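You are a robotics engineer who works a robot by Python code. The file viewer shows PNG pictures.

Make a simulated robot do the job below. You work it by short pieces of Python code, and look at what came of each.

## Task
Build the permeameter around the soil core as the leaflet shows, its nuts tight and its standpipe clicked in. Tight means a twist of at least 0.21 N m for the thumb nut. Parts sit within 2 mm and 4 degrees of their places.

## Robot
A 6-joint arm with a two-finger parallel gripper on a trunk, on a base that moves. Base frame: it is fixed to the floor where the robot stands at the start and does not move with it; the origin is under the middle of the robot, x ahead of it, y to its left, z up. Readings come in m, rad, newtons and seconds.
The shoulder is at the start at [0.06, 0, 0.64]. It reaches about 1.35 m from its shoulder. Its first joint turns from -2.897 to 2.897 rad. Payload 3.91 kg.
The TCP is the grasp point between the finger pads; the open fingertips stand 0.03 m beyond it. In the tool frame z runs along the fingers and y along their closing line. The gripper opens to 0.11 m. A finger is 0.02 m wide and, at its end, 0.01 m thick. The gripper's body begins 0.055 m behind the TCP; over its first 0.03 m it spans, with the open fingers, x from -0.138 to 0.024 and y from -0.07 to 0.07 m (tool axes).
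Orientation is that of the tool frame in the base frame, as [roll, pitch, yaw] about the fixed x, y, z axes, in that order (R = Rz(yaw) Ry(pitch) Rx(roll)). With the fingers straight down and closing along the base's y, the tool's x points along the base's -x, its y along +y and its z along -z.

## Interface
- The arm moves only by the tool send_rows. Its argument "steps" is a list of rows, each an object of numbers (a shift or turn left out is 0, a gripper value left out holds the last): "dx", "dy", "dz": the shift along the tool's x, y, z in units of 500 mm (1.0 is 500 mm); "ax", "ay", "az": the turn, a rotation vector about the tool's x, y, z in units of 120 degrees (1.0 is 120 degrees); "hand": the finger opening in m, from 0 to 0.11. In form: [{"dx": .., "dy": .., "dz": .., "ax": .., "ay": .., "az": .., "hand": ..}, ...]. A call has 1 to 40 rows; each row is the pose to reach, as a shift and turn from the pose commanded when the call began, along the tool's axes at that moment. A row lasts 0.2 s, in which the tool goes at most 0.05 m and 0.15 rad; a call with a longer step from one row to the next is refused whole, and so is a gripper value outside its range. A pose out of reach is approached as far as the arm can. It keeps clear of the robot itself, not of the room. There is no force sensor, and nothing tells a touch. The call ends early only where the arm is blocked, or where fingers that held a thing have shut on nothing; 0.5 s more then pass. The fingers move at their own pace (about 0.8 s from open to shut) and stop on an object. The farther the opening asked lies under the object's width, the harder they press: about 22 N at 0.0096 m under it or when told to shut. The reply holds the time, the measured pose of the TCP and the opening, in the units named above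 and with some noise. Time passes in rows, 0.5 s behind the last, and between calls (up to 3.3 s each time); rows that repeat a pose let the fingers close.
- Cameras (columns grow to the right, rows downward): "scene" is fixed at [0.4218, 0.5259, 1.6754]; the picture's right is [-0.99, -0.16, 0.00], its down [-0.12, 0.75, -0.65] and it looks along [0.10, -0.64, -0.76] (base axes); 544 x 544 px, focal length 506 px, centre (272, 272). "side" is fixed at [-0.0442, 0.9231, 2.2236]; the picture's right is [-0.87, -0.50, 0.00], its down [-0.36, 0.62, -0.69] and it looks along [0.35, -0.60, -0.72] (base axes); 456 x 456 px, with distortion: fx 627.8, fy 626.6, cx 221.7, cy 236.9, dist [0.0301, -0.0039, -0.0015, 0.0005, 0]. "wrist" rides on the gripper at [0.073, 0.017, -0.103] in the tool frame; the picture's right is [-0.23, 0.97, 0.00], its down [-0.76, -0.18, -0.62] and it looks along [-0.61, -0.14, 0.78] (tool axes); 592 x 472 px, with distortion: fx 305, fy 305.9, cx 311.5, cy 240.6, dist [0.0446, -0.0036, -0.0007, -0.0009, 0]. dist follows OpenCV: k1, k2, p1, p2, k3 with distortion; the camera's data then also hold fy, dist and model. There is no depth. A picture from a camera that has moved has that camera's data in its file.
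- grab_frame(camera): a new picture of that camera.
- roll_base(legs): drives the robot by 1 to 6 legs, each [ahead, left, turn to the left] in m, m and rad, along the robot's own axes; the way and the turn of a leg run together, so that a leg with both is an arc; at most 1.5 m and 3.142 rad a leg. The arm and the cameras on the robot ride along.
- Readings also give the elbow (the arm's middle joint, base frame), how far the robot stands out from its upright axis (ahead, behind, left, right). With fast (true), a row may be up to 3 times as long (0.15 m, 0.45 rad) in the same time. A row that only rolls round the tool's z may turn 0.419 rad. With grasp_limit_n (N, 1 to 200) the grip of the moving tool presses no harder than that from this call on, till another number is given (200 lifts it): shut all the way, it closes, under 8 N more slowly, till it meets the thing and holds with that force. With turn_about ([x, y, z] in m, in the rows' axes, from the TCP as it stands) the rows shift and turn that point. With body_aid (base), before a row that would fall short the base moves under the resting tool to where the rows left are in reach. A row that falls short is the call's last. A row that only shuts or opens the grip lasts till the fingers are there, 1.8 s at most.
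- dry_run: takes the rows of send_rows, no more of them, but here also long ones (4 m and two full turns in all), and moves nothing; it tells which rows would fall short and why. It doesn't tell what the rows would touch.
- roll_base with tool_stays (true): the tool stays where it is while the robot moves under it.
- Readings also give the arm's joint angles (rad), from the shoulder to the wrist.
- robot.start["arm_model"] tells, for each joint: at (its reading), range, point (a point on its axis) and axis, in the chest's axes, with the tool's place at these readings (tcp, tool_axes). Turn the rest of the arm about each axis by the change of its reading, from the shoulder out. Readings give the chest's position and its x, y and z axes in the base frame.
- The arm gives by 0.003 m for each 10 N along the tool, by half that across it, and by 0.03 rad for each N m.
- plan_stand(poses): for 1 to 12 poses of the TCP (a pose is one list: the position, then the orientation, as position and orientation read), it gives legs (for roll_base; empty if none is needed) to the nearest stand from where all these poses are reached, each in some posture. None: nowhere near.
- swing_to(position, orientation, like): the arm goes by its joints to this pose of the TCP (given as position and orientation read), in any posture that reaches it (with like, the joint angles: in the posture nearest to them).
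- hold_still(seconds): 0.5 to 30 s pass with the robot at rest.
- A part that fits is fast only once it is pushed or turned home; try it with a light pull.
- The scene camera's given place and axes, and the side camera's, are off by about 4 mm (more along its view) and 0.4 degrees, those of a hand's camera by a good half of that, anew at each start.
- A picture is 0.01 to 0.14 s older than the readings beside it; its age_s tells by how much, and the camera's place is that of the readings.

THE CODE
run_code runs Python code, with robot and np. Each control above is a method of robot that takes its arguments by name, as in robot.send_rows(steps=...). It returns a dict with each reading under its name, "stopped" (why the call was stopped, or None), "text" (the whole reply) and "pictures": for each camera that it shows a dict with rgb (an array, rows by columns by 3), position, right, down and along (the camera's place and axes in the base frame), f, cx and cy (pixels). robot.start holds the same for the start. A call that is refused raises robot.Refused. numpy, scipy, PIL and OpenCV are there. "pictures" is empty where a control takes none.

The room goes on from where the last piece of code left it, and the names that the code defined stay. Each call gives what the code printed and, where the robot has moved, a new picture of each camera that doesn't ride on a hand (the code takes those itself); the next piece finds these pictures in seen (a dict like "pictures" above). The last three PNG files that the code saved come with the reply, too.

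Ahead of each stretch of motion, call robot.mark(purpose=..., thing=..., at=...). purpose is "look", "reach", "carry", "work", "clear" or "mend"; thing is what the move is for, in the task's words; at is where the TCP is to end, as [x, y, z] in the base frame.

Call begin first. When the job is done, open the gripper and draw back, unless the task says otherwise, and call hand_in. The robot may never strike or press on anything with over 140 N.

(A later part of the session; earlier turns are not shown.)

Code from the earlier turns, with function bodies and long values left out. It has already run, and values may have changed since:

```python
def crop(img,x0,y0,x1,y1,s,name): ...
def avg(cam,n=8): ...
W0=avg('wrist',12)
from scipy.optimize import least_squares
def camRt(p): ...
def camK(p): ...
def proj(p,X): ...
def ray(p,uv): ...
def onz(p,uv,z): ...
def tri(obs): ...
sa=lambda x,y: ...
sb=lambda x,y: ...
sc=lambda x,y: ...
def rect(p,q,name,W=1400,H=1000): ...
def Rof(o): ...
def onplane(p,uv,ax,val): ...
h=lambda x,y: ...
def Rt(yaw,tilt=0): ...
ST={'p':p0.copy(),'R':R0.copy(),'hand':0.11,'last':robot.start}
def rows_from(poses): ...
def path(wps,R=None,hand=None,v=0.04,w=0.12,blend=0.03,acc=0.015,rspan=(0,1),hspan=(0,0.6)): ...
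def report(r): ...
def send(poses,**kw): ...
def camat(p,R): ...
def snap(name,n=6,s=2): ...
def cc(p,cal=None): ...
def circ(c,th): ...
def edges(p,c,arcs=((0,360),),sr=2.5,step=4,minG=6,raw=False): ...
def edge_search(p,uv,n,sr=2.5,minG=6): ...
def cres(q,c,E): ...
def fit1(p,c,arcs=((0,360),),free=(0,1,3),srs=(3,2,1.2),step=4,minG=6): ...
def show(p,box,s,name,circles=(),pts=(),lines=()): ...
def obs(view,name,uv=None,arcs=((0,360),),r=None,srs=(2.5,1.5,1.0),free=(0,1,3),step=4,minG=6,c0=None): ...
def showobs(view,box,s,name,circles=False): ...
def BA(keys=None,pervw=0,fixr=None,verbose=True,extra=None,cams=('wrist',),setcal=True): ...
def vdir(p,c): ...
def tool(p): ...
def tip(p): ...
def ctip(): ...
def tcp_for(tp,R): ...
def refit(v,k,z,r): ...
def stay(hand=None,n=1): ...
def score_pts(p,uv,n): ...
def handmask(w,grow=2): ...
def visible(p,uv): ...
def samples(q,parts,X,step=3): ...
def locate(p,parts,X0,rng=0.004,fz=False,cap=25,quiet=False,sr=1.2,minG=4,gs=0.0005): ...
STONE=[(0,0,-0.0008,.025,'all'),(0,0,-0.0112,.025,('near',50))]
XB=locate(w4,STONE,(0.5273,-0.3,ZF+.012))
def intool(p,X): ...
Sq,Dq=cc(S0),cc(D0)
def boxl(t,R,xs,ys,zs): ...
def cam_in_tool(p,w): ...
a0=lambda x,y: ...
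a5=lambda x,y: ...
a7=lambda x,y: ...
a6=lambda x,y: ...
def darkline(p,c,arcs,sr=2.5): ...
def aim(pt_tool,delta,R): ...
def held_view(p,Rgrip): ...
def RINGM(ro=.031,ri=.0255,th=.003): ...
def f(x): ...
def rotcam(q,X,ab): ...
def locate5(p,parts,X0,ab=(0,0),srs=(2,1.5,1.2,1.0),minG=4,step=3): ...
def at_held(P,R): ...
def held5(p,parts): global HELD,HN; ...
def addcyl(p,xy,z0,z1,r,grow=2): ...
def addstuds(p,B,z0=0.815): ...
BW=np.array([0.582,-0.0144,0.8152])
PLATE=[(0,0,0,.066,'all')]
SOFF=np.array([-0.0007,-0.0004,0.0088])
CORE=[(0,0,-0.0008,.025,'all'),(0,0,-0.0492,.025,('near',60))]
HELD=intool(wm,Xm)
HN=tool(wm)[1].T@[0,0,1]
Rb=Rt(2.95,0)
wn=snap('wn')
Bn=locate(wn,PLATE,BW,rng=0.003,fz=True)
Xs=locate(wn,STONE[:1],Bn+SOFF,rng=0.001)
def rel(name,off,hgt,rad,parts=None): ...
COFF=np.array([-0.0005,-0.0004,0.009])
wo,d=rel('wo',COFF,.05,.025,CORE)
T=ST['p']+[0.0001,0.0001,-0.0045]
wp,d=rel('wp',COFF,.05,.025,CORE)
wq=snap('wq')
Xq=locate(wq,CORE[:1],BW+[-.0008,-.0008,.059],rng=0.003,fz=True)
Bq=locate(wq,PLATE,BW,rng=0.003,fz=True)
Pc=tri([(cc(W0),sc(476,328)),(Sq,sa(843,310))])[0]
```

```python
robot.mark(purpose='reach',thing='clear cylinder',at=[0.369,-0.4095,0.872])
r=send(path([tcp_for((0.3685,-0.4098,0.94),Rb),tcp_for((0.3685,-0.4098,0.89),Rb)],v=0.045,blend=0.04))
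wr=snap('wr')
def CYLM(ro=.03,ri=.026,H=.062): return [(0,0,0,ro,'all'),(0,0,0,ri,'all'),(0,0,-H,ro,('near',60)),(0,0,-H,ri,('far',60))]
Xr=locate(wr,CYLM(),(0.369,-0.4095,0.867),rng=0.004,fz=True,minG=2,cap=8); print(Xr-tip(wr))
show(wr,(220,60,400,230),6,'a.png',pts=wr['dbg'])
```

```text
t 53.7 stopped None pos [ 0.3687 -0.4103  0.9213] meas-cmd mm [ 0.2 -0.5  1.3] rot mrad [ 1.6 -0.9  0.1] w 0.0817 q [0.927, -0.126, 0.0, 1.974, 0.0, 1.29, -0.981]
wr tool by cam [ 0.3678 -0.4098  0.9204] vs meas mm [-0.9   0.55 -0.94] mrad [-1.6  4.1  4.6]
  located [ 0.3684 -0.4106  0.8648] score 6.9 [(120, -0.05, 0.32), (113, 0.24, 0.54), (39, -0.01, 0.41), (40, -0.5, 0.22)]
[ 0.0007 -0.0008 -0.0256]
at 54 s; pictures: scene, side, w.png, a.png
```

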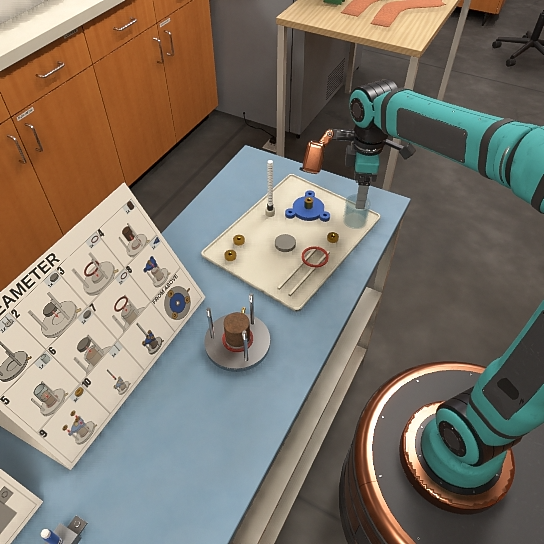

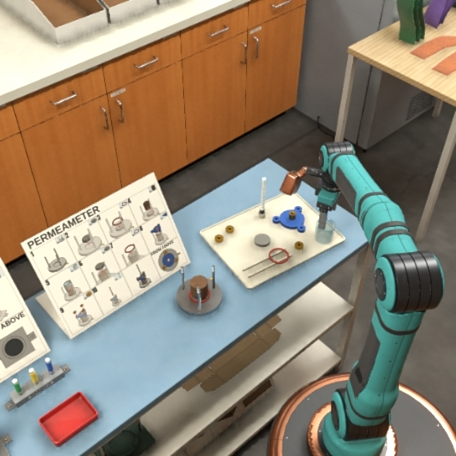

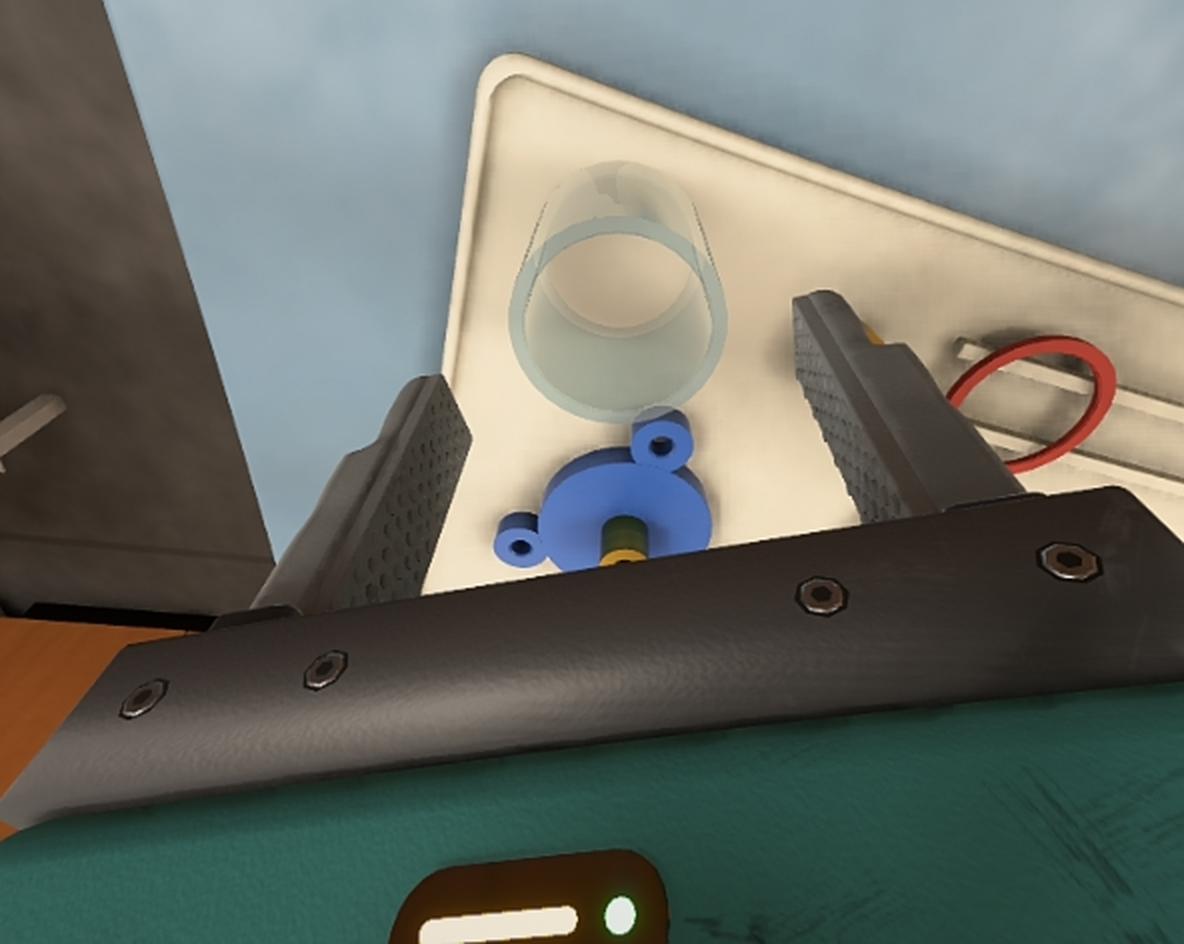

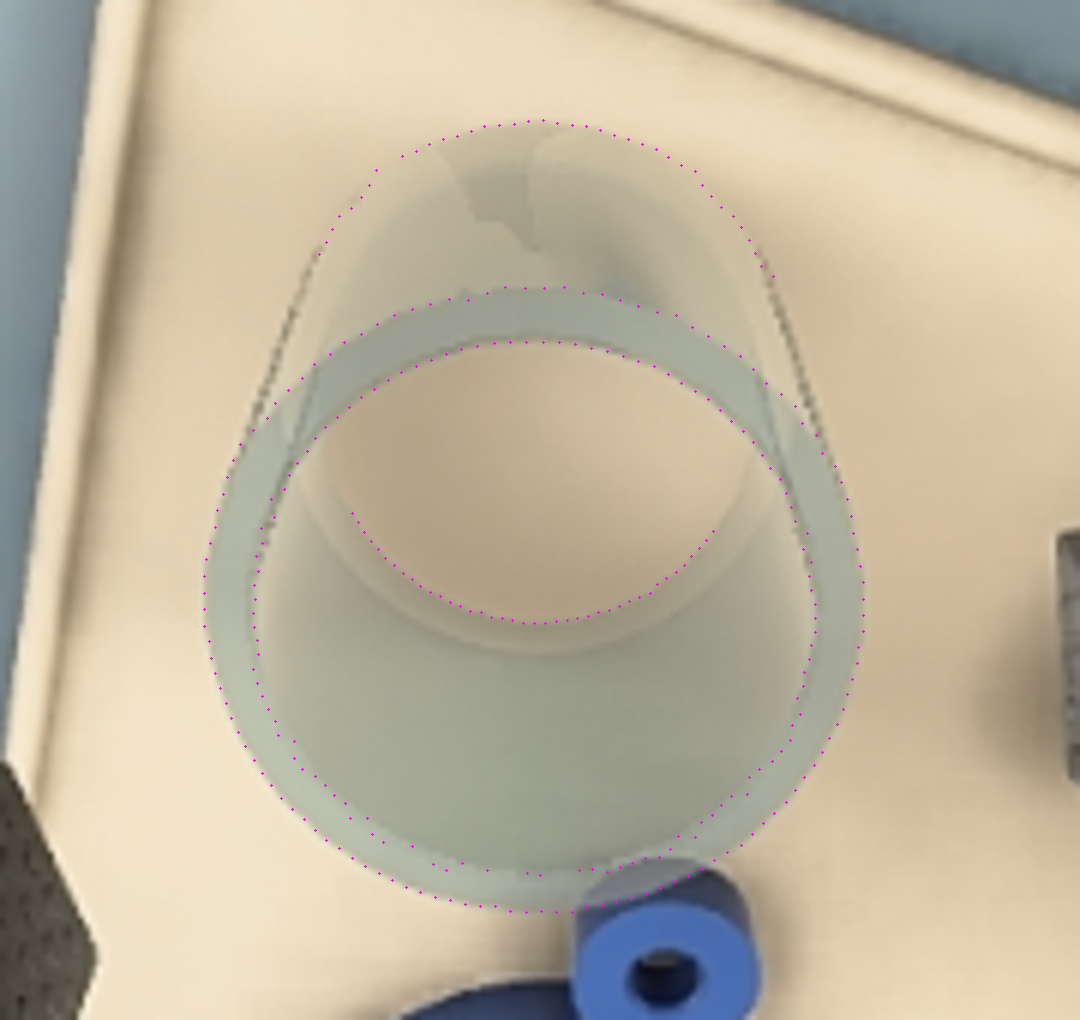

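```python
E1=wr['Es']
T=ST['p']+[0.0,-0.0007,-0.049]
r=send(path([T],acc=0.008))
ws=snap('ws'); Xs=locate(ws,CYLM(.0297,.0257),Xr+[0,0,.002],rng=0.003,fz=True,minG=2,cap=8); E2=ws['Es']
Xr=locate(wr,CYLM(.0297,.0257),Xr+[0,0,.002],rng=0.002,fz=True,minG=2,cap=8); E1=wr['Es']
def f(x):
    o=[]
    for i,(p,Es) in enumerate(((wr,E1),(ws,E2))):
        for a,E in zip(CYLM(*x[:3]),Es):
            if len(E): o.append(cres(cc(p),[x[3+3*i],x[4+3*i],x[5+3*i]+a[2],a[3]],E))
        o.append([(x[5+3*i]-x[2]-.805)/0.002])
    return np.concatenate(o)
s=least_squares(f,np.r_[.0297,.0257,.062,Xr,Xs],x_scale=1e-3,loss='soft_l1',f_scale=.3); print(s.x*1000,np.std(s.fun))
print(Xs-tip(ws),intool(ws,Xs)); show(ws,(200,80,420,280),5,'w.png',pts=ws['dbg'])
```

```text
t 55.0 stopped None pos [ 0.3701 -0.4115  0.8728] meas-cmd mm [ 1.6 -1.   1.8] rot mrad [ 1.6 -0.9  0.1] w 0.0817 q [0.927, -0.103, 0.0, 2.046, 0.0, 1.196, -0.979]
ws tool by cam [ 0.3697 -0.4111  0.8716] vs meas mm [-0.38  0.44 -1.15] mrad [-2.   1.7  2.3]
  located [ 0.3685 -0.4108  0.8665] score 6.3 [(120, 0.03, 0.36), (118, -0.2, 0.64), (36, 0.53, 0.64), (36, -0.5, 0.29)]
  located [ 0.3677 -0.4104  0.8662] score 7.1 [(120, -0.09, 0.29), (119, 0.27, 0.56), (39, 0.1, 0.47), (39, -0.81, 0.4)]
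[  29.8174   25.725    60.9819  367.8774 -410.444   865.7788  368.6171 -410.8606  866.2552] 0.5012194612767589
[-0.0012  0.0003  0.0249] [0.0012 0.0003 0.0051]
at 55 s; pictures: scene, side, w.png
```

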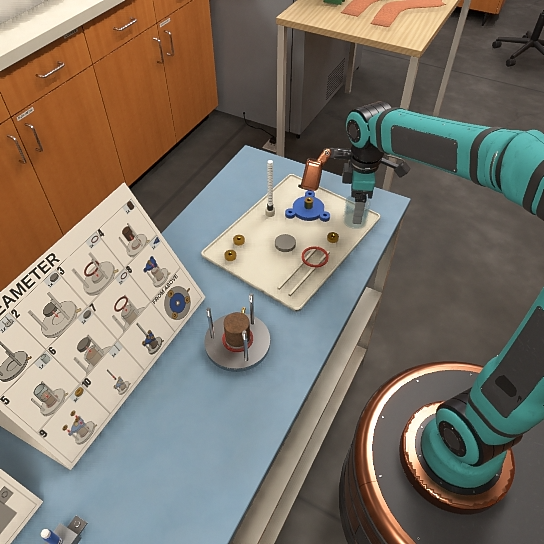

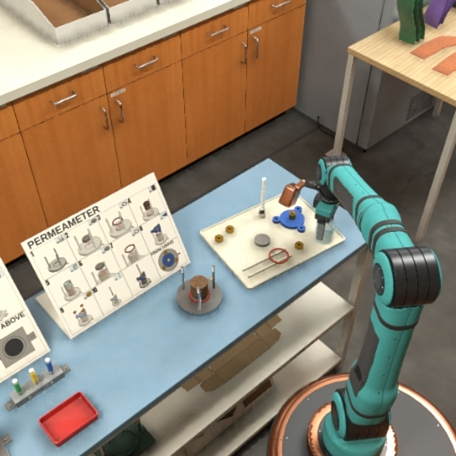

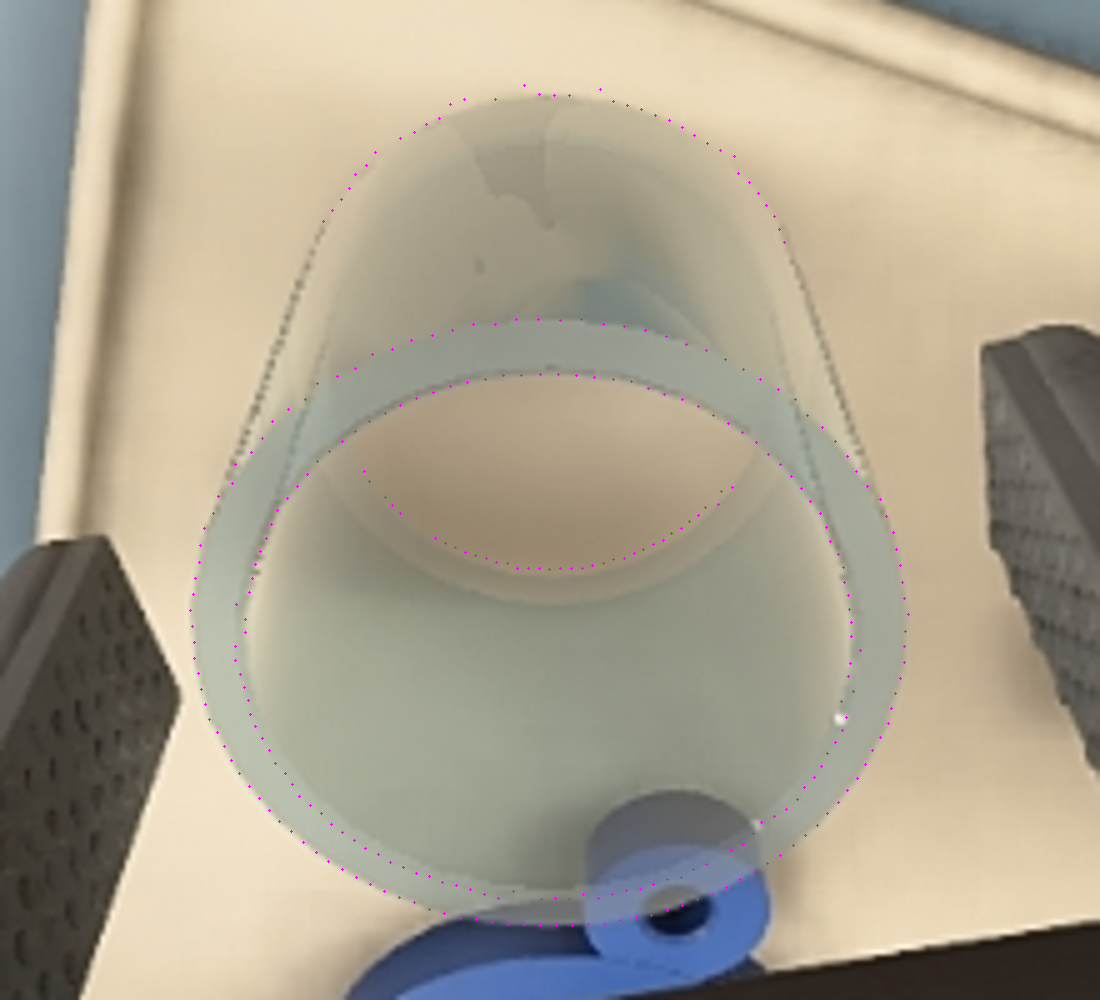

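```python
CYL=[(0,0,0,.0297,'all'),(0,0,-0.0008,.0256,('near',70)),(0,0,-.062,.0297,('near',60)),(0,0,-.0612,.0256,('far',55))]
r=send(stay(0.054))
wt=snap('wt'); Xt=locate(wt,CYL,Xs,rng=0.002,fz=True,minG=2,cap=8); HELD=intool(wt,Xt); HN=tool(wt)[1].T@[0,0,1]; print(HELD); locate5(wt,CYL,Xt,minG=2)
assert 0.056<r['width']<0.061
robot.mark(purpose='carry',thing='clear cylinder',at=[0.582,-0.015,0.885])
r=send(path([ST['p']+[0,0,0.07],at_held((0.45,-0.26,0.988),Rb),at_held((0.5805,-0.0155,0.988),Rb)],Rb,v=0.04,acc=0.012,blend=0.05))
wu=snap('wu'); addstuds(wu,BW); t,R=tool(wu); Xh=t+R@HELD; addcyl(wu,Xh,Xh[2]-.062,Xh[2],.03)
Bu=locate(wu,PLATE,BW,rng=0.003,fz=True); print('cyl-base',Xh-Bu)
```

```text
t 55.8 stopped None pos [ 0.3698 -0.4115  0.8725] meas-cmd mm [ 1.3 -1.   1.5] rot mrad [0.6 0.  3.1] w 0.0586 q [0.927, -0.101, 0.0, 2.046, 0.0, 1.197, -0.981]
wt tool by cam [ 0.3695 -0.4112  0.8713] vs meas mm [-0.35  0.34 -1.21] mrad [-0.   1.4 -0.5]
  located [ 0.3688 -0.4111  0.866 ] score 6.5 [(82, -0.11, 0.39), (46, -0.0, 0.16), (40, 0.2, 0.32), (37, -0.79, 0.59)]
[0.0006 0.     0.0053]
  pose5 [ 0.3688 -0.4111  0.866 ] tilt deg [ 0.05 -0.3 ] rms 0.42 204
t 59.5 stopped None pos [ 0.581  -0.015   0.9948] meas-cmd mm [-0.1  0.5  1.5] rot mrad [-1.7  1.9  3.1] w 0.0586 q [0.028, -0.126, 0.0, 1.841, -0.002, 1.426, -0.08]
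wu tool by cam [ 0.5816 -0.0139  0.9936] vs meas mm [ 0.58  1.07 -1.22] mrad [0.  1.3 0.3]
  located [ 0.582  -0.0137  0.8148] score 23.6 [(73, -0.0, 0.14)]
cyl-base [-0.001  -0.0003  0.1734]
at 59 s; pictures: scene, side, w.png
```

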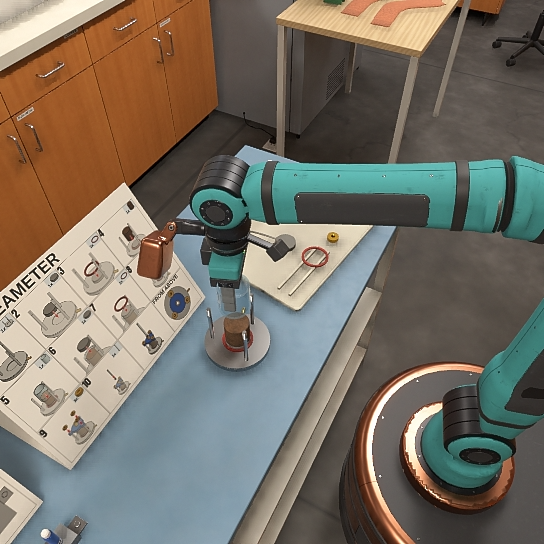

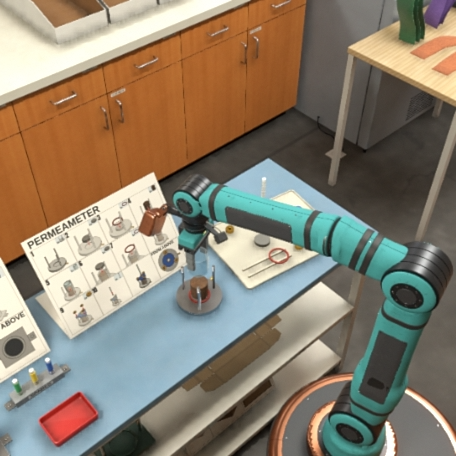

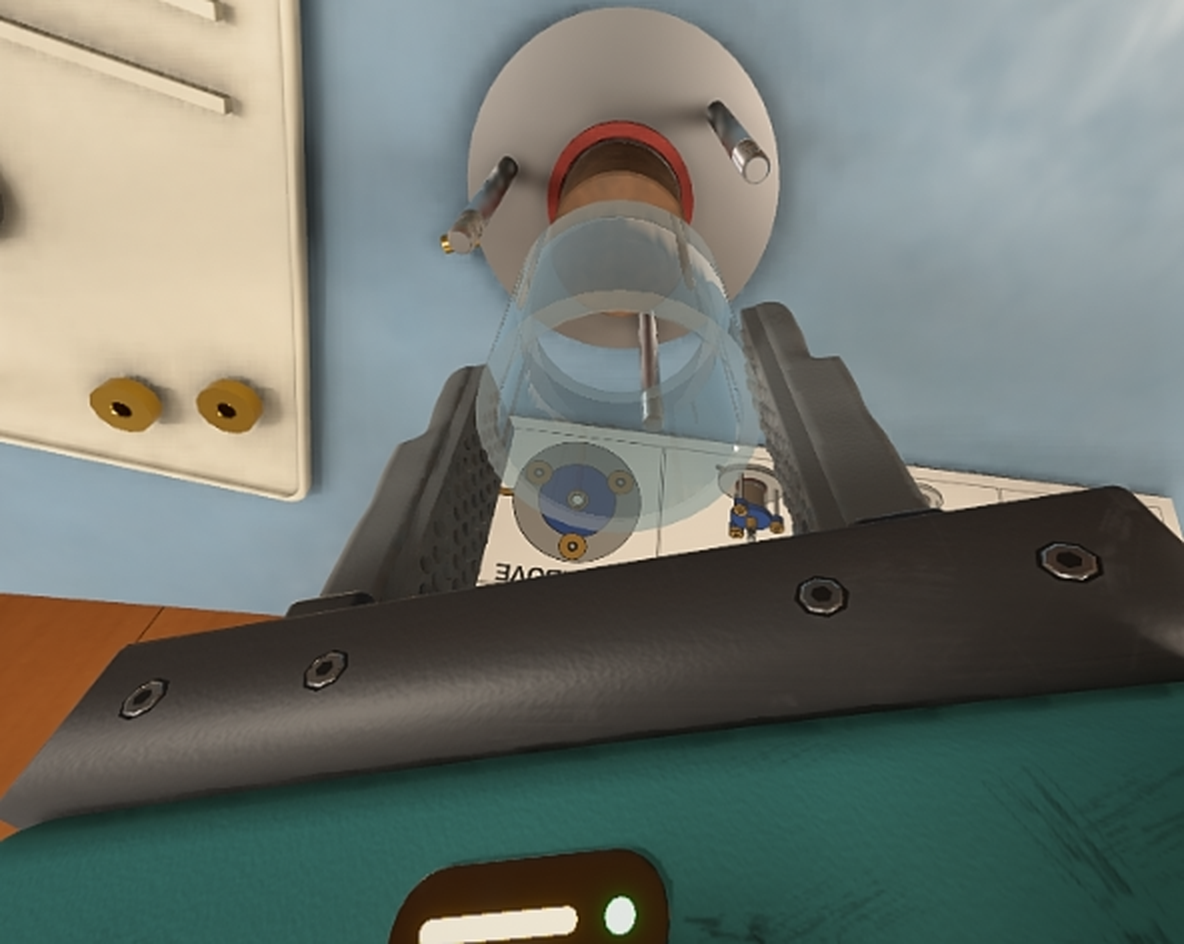

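```python
T=ST['p']+[-0.0003,-0.0004,-0.0484]
r=send(path([T],v=0.02,acc=0.007))
KOFF=np.array([-0.001,-0.0008,0.059])
wv,d=rel('wv',KOFF,.062,.03); t,R=tool(wv); X=t+R@HELD; B=wv['B']
show(wv,(190,20,430,280),4.4,'w.png',circles=[[*X,.0297],[*(X-R@HN*.062),.0297],[*(X-R@HN*.062),.0256],[*(B+KOFF),.025]])
```

```text
t 60.8 stopped None pos [ 0.579  -0.0155  0.9449] meas-cmd mm [-1.8  0.4 -0. ] rot mrad [-0.6  1.   1.1] w 0.0586 q [0.03, -0.119, 0.0, 1.923, 0.0, 1.337, -0.082]
wv tool by cam [ 0.581  -0.0141  0.9459] vs meas mm [2.   1.41 0.97] mrad [0.3 0.9 1. ]
  located [ 0.5825 -0.0127  0.816 ] score 23.9 [(63, 0.0, 0.14)]
held bottom - target mm [-1.09 -0.63  3.57] top [-1.07 -0.57 65.57] tip-plate z 99.9
at 61 s; pictures: scene, side, w.png
```

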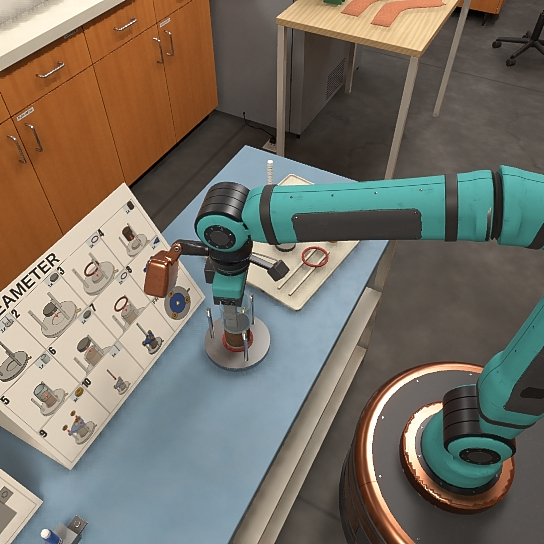

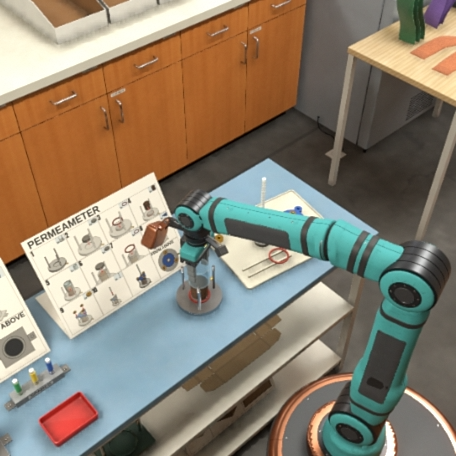

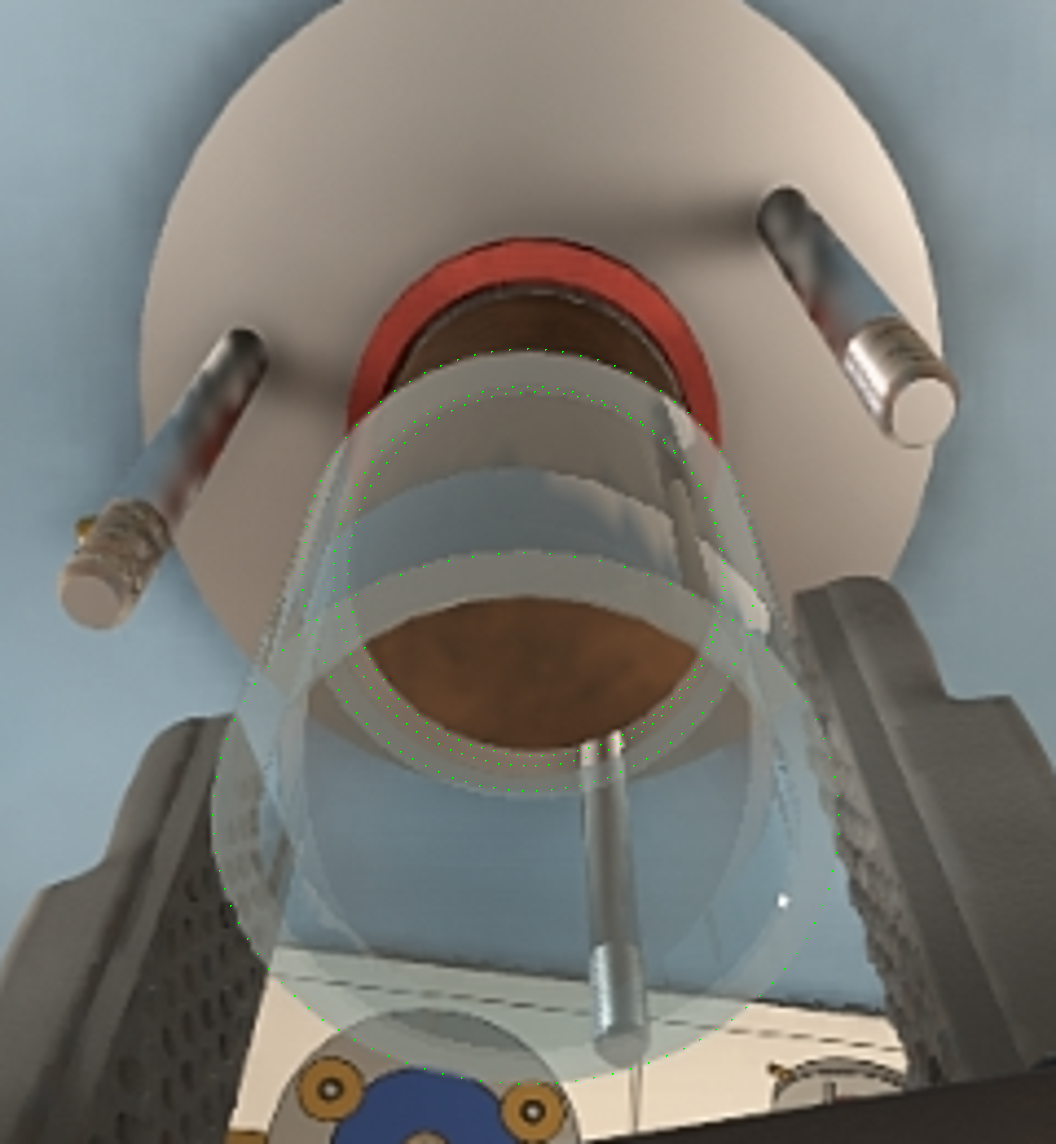

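```python
T=ST['p']+[0.0012,0.0007,-0.003]
r=send([(T+[0,0,0.0015],Rb,None),(T,Rb,None)])
ww,d=rel('ww',KOFF,.062,.03); crop(ww['rgb'],190,20,430,280,3,'w.png')
```

```text
t 61.5 stopped None pos [ 0.5827 -0.0134  0.9432] meas-cmd mm [0.7 1.8 1.3] rot mrad [1.5 2.1 3.1] w 0.0586 q [0.026, -0.115, 0.0, 1.923, 0.0, 1.332, -0.08]
ww tool by cam [ 0.5839 -0.0132  0.9427] vs meas mm [ 1.17  0.21 -0.51] mrad [-1.1 -0.7  0.7]
  located [ 0.5836 -0.013   0.8151] score 23.4 [(63, -0.0, 0.15)]
held bottom - target mm [0.7  0.65 1.27] top [ 0.71  0.67 63.27] tip-plate z 97.6
at 61 s; pictures: scene, side, w.png
```

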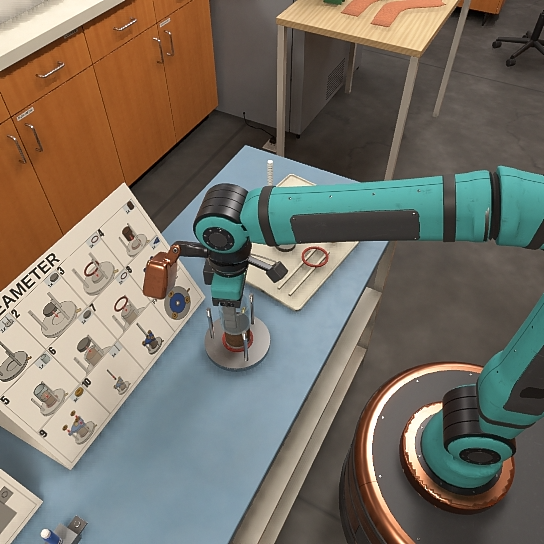

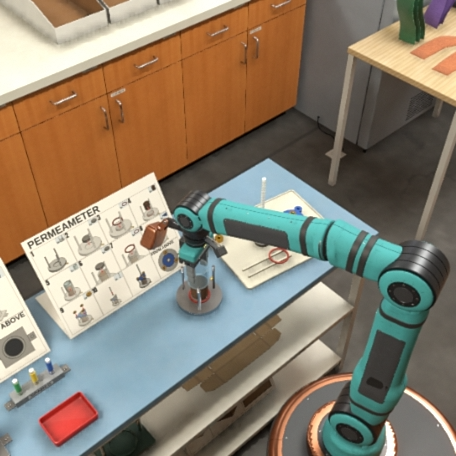

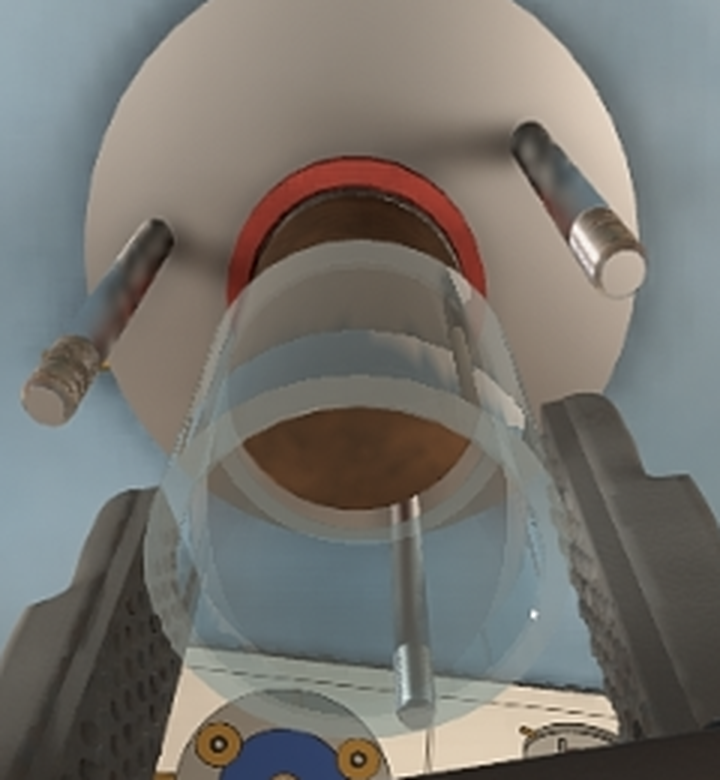

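```python
T=ST['p']+[-0.0003,-0.0003,-0.007]
r=send([(T+[0,0,z],Rb,None) for z in(0.006,0.004,0.002,0)])
wx,d=rel('wx',KOFF,.062,.03); t,R=tool(wx); X=t+R@HELD; B=wx['B']
show(wx,(190,20,430,280),4.4,'w.png',circles=[[*X,.0297],[*(X-R@HN*.062),.0297]])
```

```text
t 62.6 stopped None pos [ 0.5829 -0.0143  0.9351] meas-cmd mm [1.2 1.2 0.2] rot mrad [ 2.5  2.1 -0.9] w 0.0586 q [0.028, -0.113, 0.0, 1.937, 0.0, 1.316, -0.082]
wx tool by cam [ 0.5841 -0.0146  0.9353] vs meas mm [ 1.15 -0.28  0.23] mrad [-2.6  1.5  5.5]
  located [ 0.5838 -0.0139  0.8157] score 23.1 [(60, -0.0, 0.13)]
held bottom - target mm [ 0.5   0.04 -6.71] top [ 0.64  0.08 55.29] tip-plate z 89.6
at 63 s; pictures: scene, side, w.png
```

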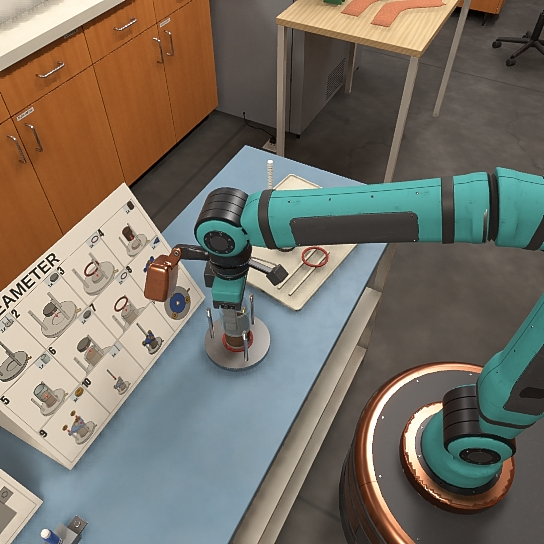

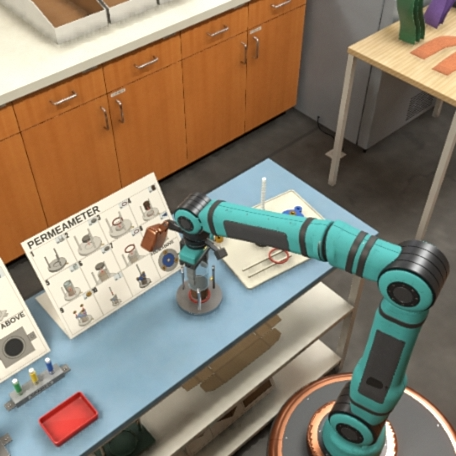

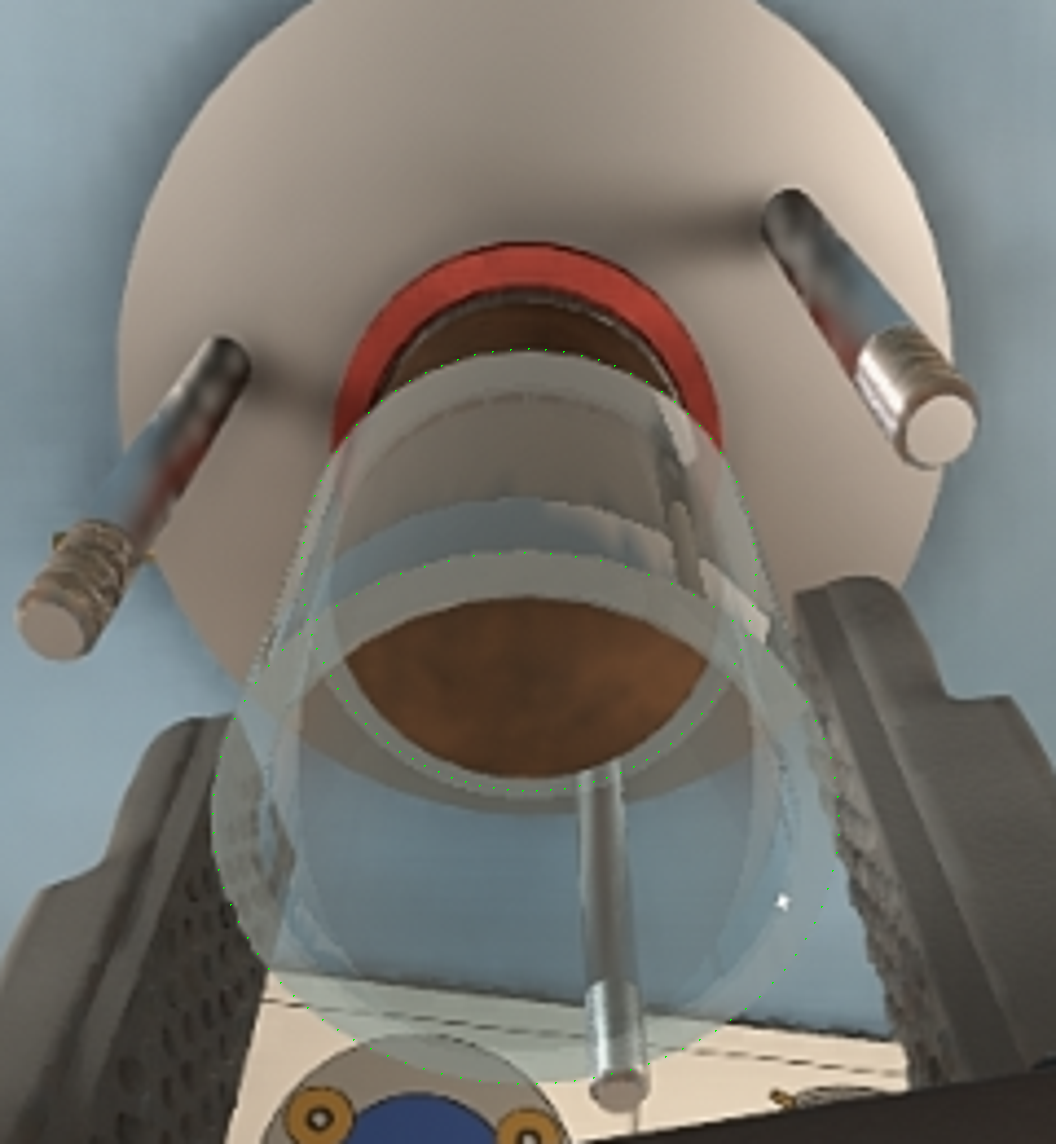

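```python
T=ST['p']+[0,0.0003,-0.0413]
r=send(path([T],v=0.008,acc=0.004))
wy,d=rel('wy',np.array([0,0,0.003]),.062,.03); t,R=tool(wy); X=t+R@HELD; B=wy['B']
show(wy,(170,0,450,280),4,'w.png',circles=[[*X,.0297],[*(X-R@HN*.062),.0297]])
```

```text
t 64.5 stopped None pos [ 0.5825 -0.0148  0.8962] meas-cmd mm [0.8 0.4 2.6] rot mrad [ 2.5  2.1 -0.9] w 0.0586 q [0.03, -0.098, 0.0, 1.997, 0.0, 1.243, -0.082]
wy tool by cam [ 0.5835 -0.0152  0.8948] vs meas mm [ 0.96 -0.44 -1.35] mrad [-2.1  1.2  4.1]
  located [ 0.5826 -0.0139  0.8154] score 23.5 [(56, -0.01, 0.18)]
held bottom - target mm [ 0.12 -1.34  9.12] top [ 0.24 -1.33 71.12] tip-plate z 49.5
at 64 s; pictures: scene, side, w.png
```

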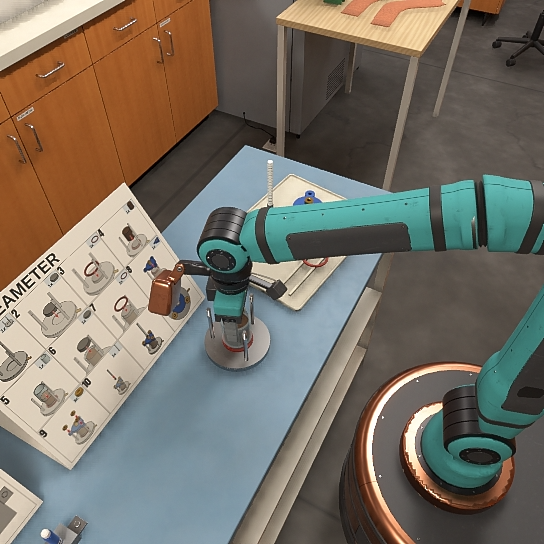

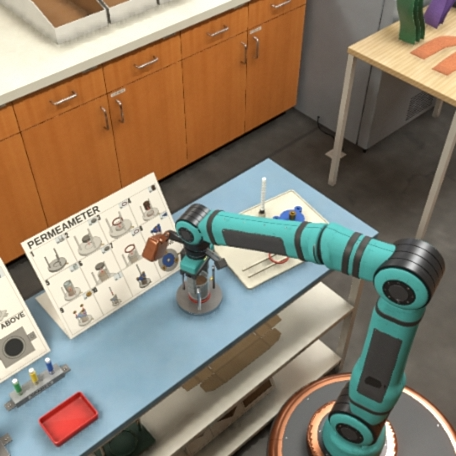

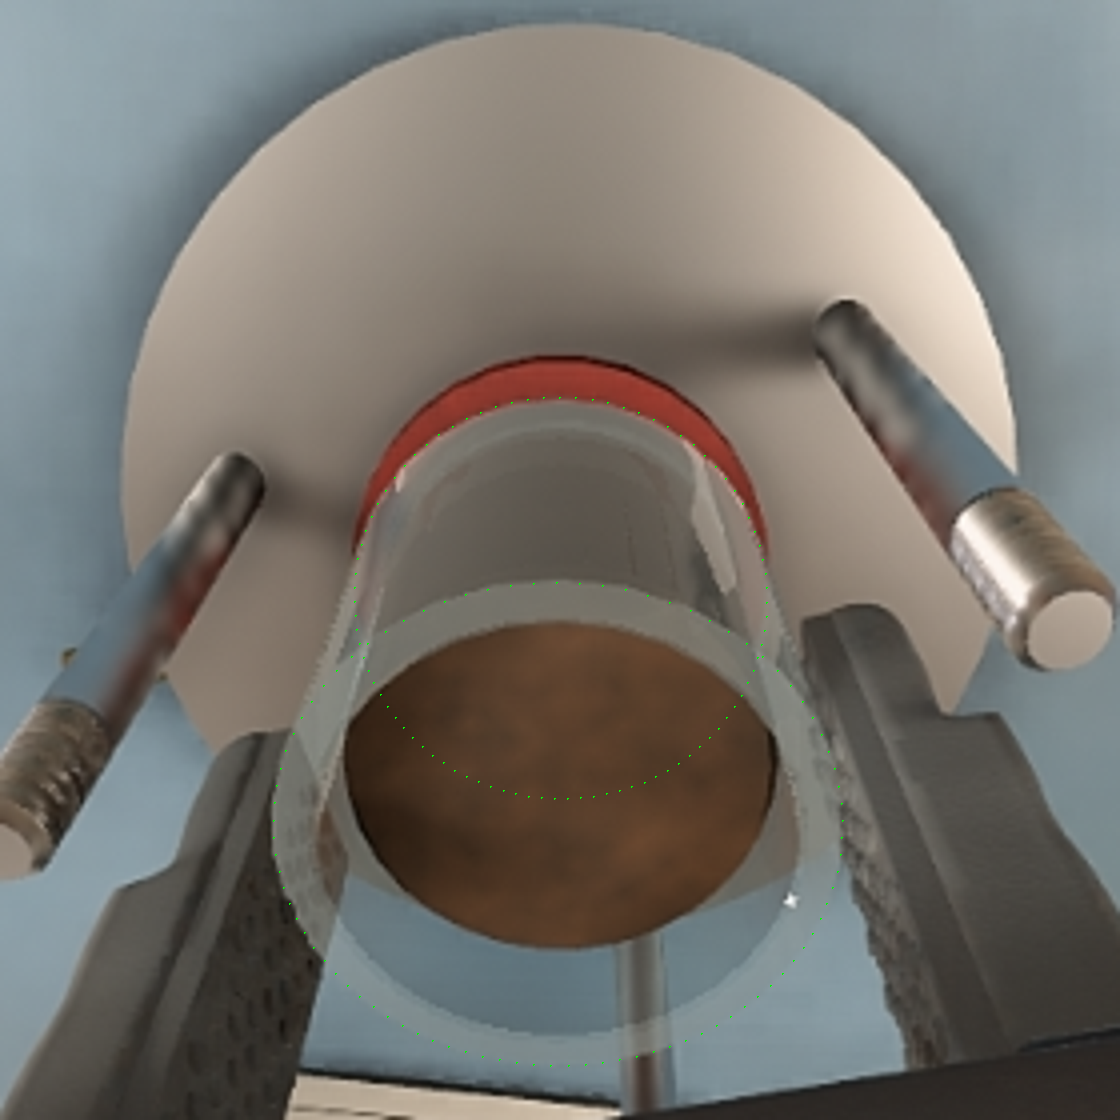

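```python
T=ST['p']+[-0.0002,0.001,-0.0078]
r=send([(T+[0,0,z],Rb,None) for z in(0.0068,0.005,0.0025,0)])
wz,d=rel('wz',np.array([0,0,0.003]),.062,.03); t,R=tool(wz); X=t+R@HELD; B=wz['B']
def corexy(p):
    p2=dict(p); p2['mask']=handmask(p['w']); Xc=locate(p2,[(0,0,-0.0008,.025,('far',70))],p['B']+KOFF,rng=0.002); print('core-base',np.round((Xc-p['B'])*1000,2))
corexy(wy);corexy(wz)
show(wz,(170,0,450,280),4,'w.png',circles=[[*X,.0297],[*(X-R@HN*.062),.0297]])
```

```text
t 65.6 stopped None pos [ 0.5839 -0.0143  0.8866] meas-cmd mm [ 2.4 -0.1  0.8] rot mrad [-0.4 -0.   3.1] w 0.0586 q [0.026, -0.094, 0.0, 2.009, 0.0, 1.225, -0.079]
wz tool by cam [ 0.5827 -0.0137  0.8864] vs meas mm [-1.24  0.63 -0.15] mrad [-2.1  2.5  0.9]
  located [ 0.5817 -0.0143  0.8159] score 23.7 [(55, 0.0, 0.14)]
held bottom - target mm [0.28 0.4  0.26] top [ 0.35  0.59 62.26] tip-plate z 40.6
  located [ 0.5822 -0.0149  0.8744] score 25.0 [(47, -0.0, 0.13)]
core-base [-0.4  -1.01 59.  ]
  located [ 0.5818 -0.0142  0.8749] score 24.8 [(45, 0.01, 0.14)]
core-base [ 0.14  0.07 59.  ]
at 66 s; pictures: scene, side, w.png
```

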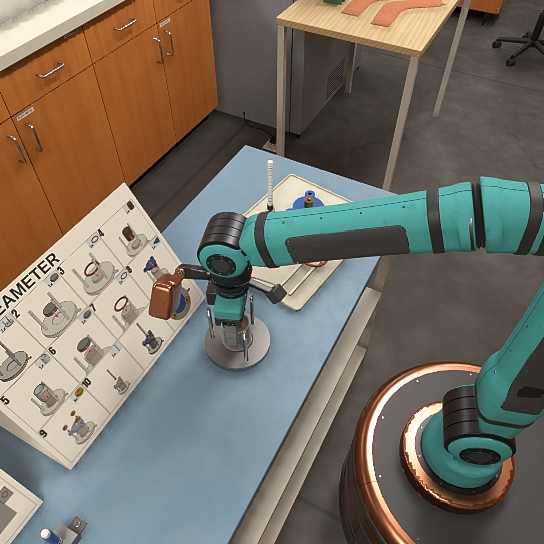

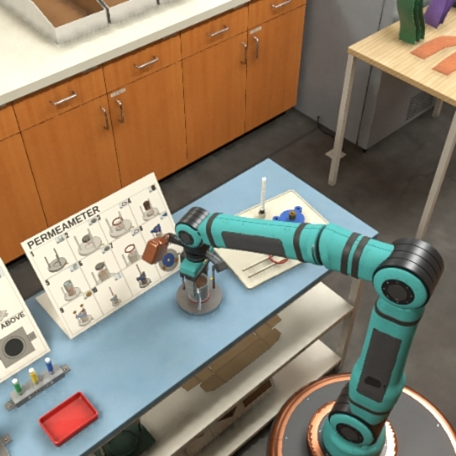

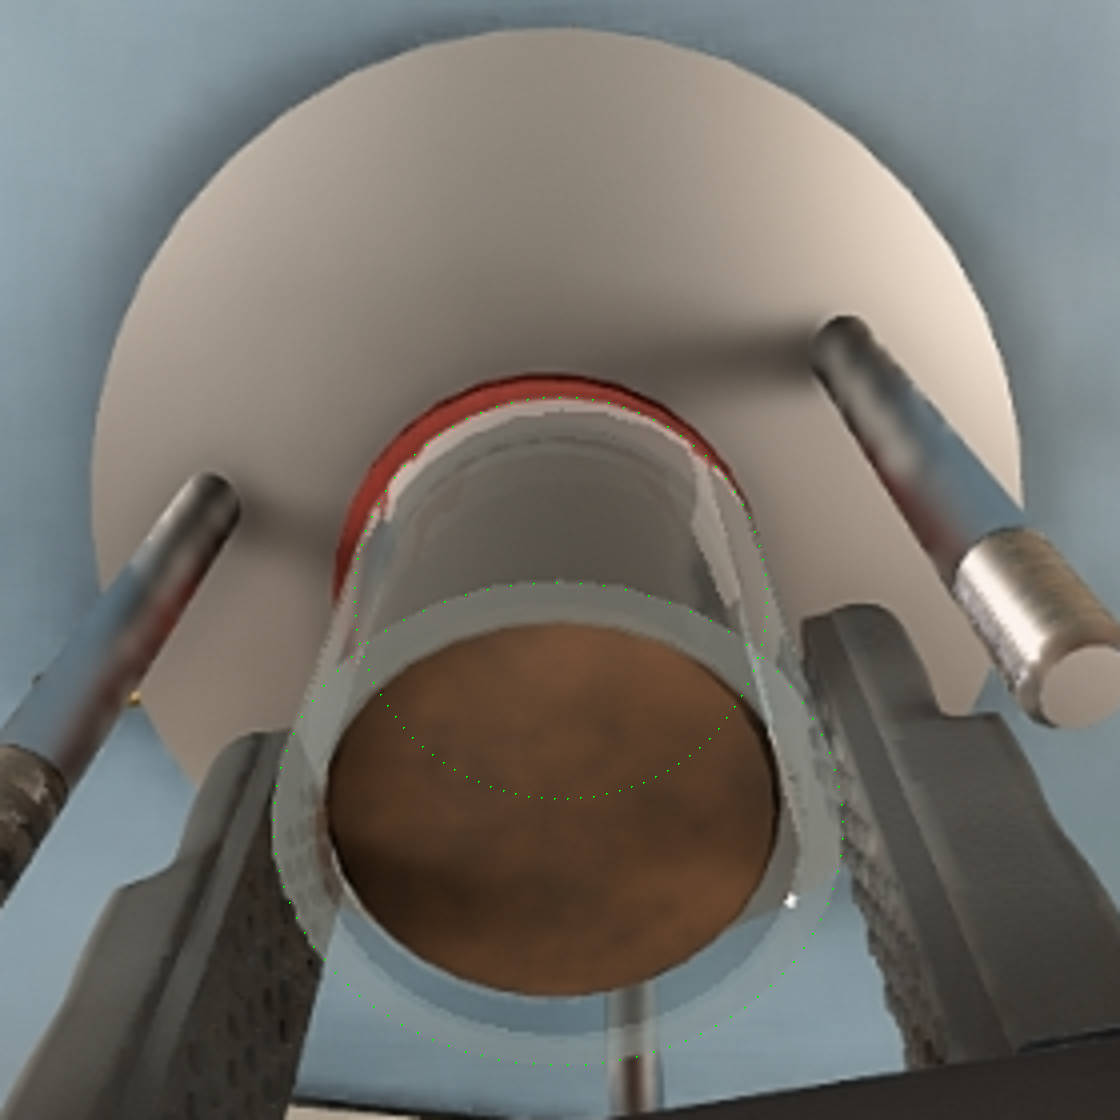

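```python
T=ST['p']+[-0.0002,-0.0002,-0.001]
r=send([(T,Rb,None),(T,Rb,0.068)])
robot.mark(purpose='clear',thing='clear cylinder',at=[0.581,-0.015,0.96])
r=send(path([ST['p']+[0,0,0.076]],acc=0.012))
x1=snap('x1'); addstuds(x1,BW); Xc=locate(x1,CYL[:2],BW+[0,0,.065],rng=0.003,fz=True); Xk=locate(x1,[(0,0,-0.0008,.025,('far',70))],Xc-[0,0,.006],rng=0.002); addcyl(x1,Xc,Xc[2]-.062,Xc[2],.03)
B=locate(x1,PLATE,BW,rng=0.003,fz=True); print('cyl-base',Xc-B,'core',Xk-B); CYOFF=Xc-B
crop(x1['rgb'],190,0,430,230,4,'w.png')
```

```text
t 66.5 stopped None pos [ 0.5828 -0.0145  0.8854] meas-cmd mm [ 1.5 -0.1  0.6] rot mrad [0.3 2.  0.1] w 0.0675 q [0.024, -0.094, 0.0, 2.011, 0.0, 1.223, -0.079]
t 68.0 stopped None pos [ 0.5816 -0.0128  0.9629] meas-cmd mm [0.3 1.6 2.1] rot mrad [0.5 1.  2.1] w 0.0675 q [0.024, -0.122, 0.0, 1.894, 0.0, 1.368, -0.077]
x1 tool by cam [ 0.5821 -0.012   0.9629] vs meas mm [0.53 0.79 0.01] mrad [0.5 2.7 1.9]
  located [ 0.5822 -0.0131  0.8815] score 15.7 [(110, -0.05, 0.35), (47, 0.11, 0.27)]
  located [ 0.5844 -0.0151  0.8755] score 18.8 [(37, 0.06, 0.61)]
  located [ 0.5824 -0.0133  0.816 ] score 21.7 [(93, 0.0, 0.16)]
cyl-base [-0.0002  0.0003  0.0655] core [ 0.002  -0.0018  0.0595]
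at 68 s; pictures: scene, side, w.png
```

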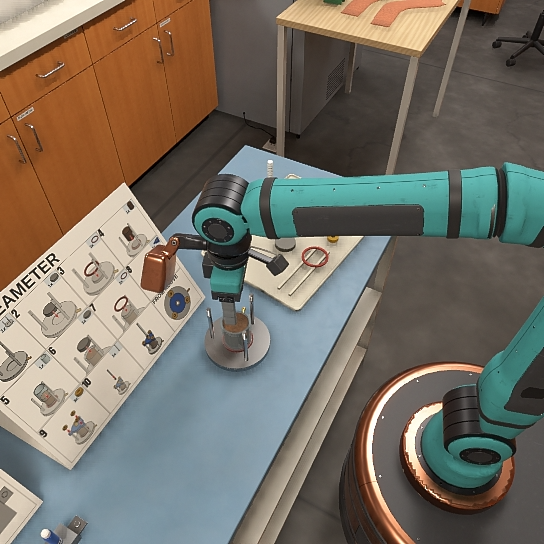

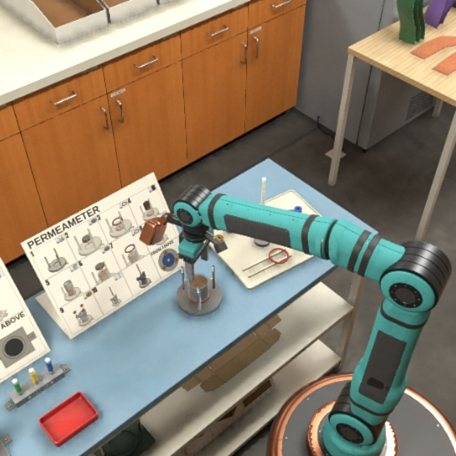

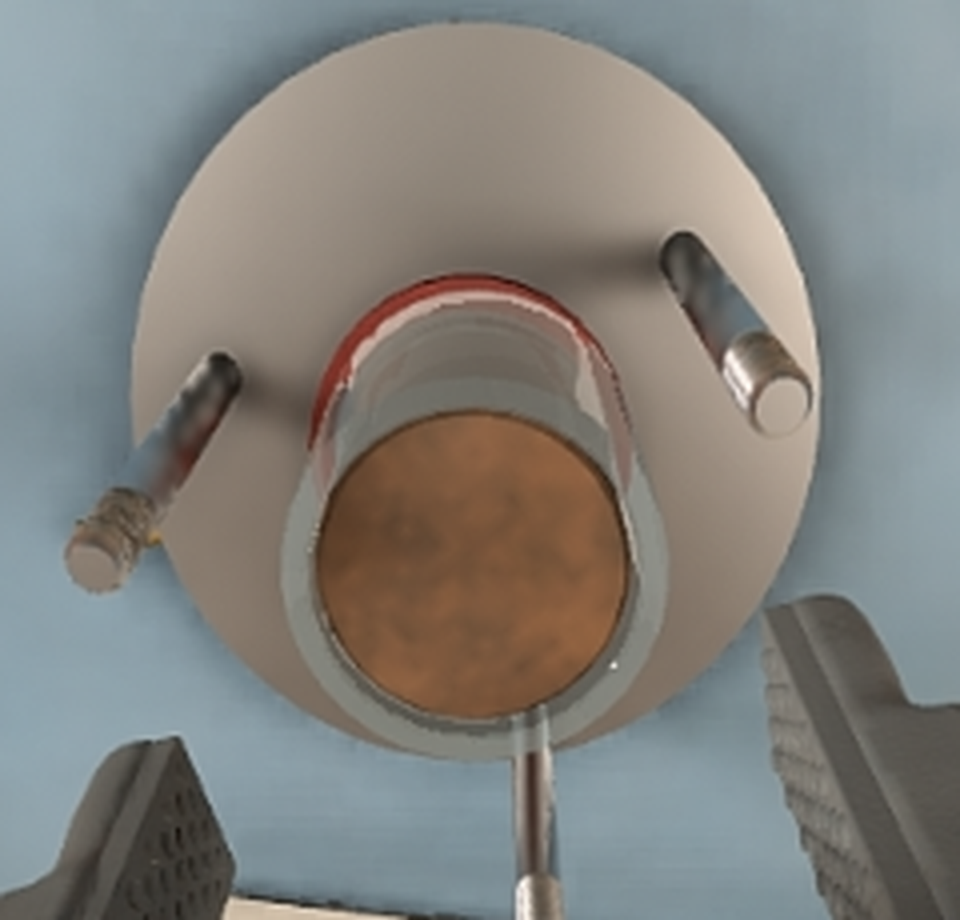

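```python
Xk=locate(x1,[(0,0,-0.0008,.025,('far',90))],B+[0,0,.059],rng=0.0); print('core',Xk-B)
robot.mark(purpose='reach',thing='upper porous stone',at=[0.527,-0.300,0.842])
r=send(path([tcp_for((0.57,-0.09,0.935),Rb),tcp_for((0.5265,-0.300,0.91),Rb),tcp_for((0.5265,-0.300,0.832),Rb)],v=0.04,acc=0.013,blend=0.04,hand=0.071))
x2=snap('x2'); X=locate(x2,STONE,XB,rng=0.004,fz=True); d=X-tip(x2); print(d)
```

```text
located [ 0.5824 -0.0133  0.875 ] score -1 []
core [0.    0.    0.059]
t 70.8 stopped None pos [ 0.5277 -0.3007  0.8645] meas-cmd mm [ 1.2 -0.7  2.5] rot mrad [ 1.6 -0.9 -0.9] w 0.0704 q [0.572, -0.03, 0.0, 1.988, 0.002, 1.18, -0.625]
x2 tool by cam [ 0.5274 -0.3004  0.8623] vs meas mm [-0.3   0.26 -2.18] mrad [-0.8  1.8  3.4]
  located [ 0.5276 -0.2992  0.8172] score 21.8 [(120, -0.0, 0.27), (34, 0.1, 0.14)]
[ 0.0002  0.0012 -0.0151]
at 71 s; pictures: scene, side, w.png
```

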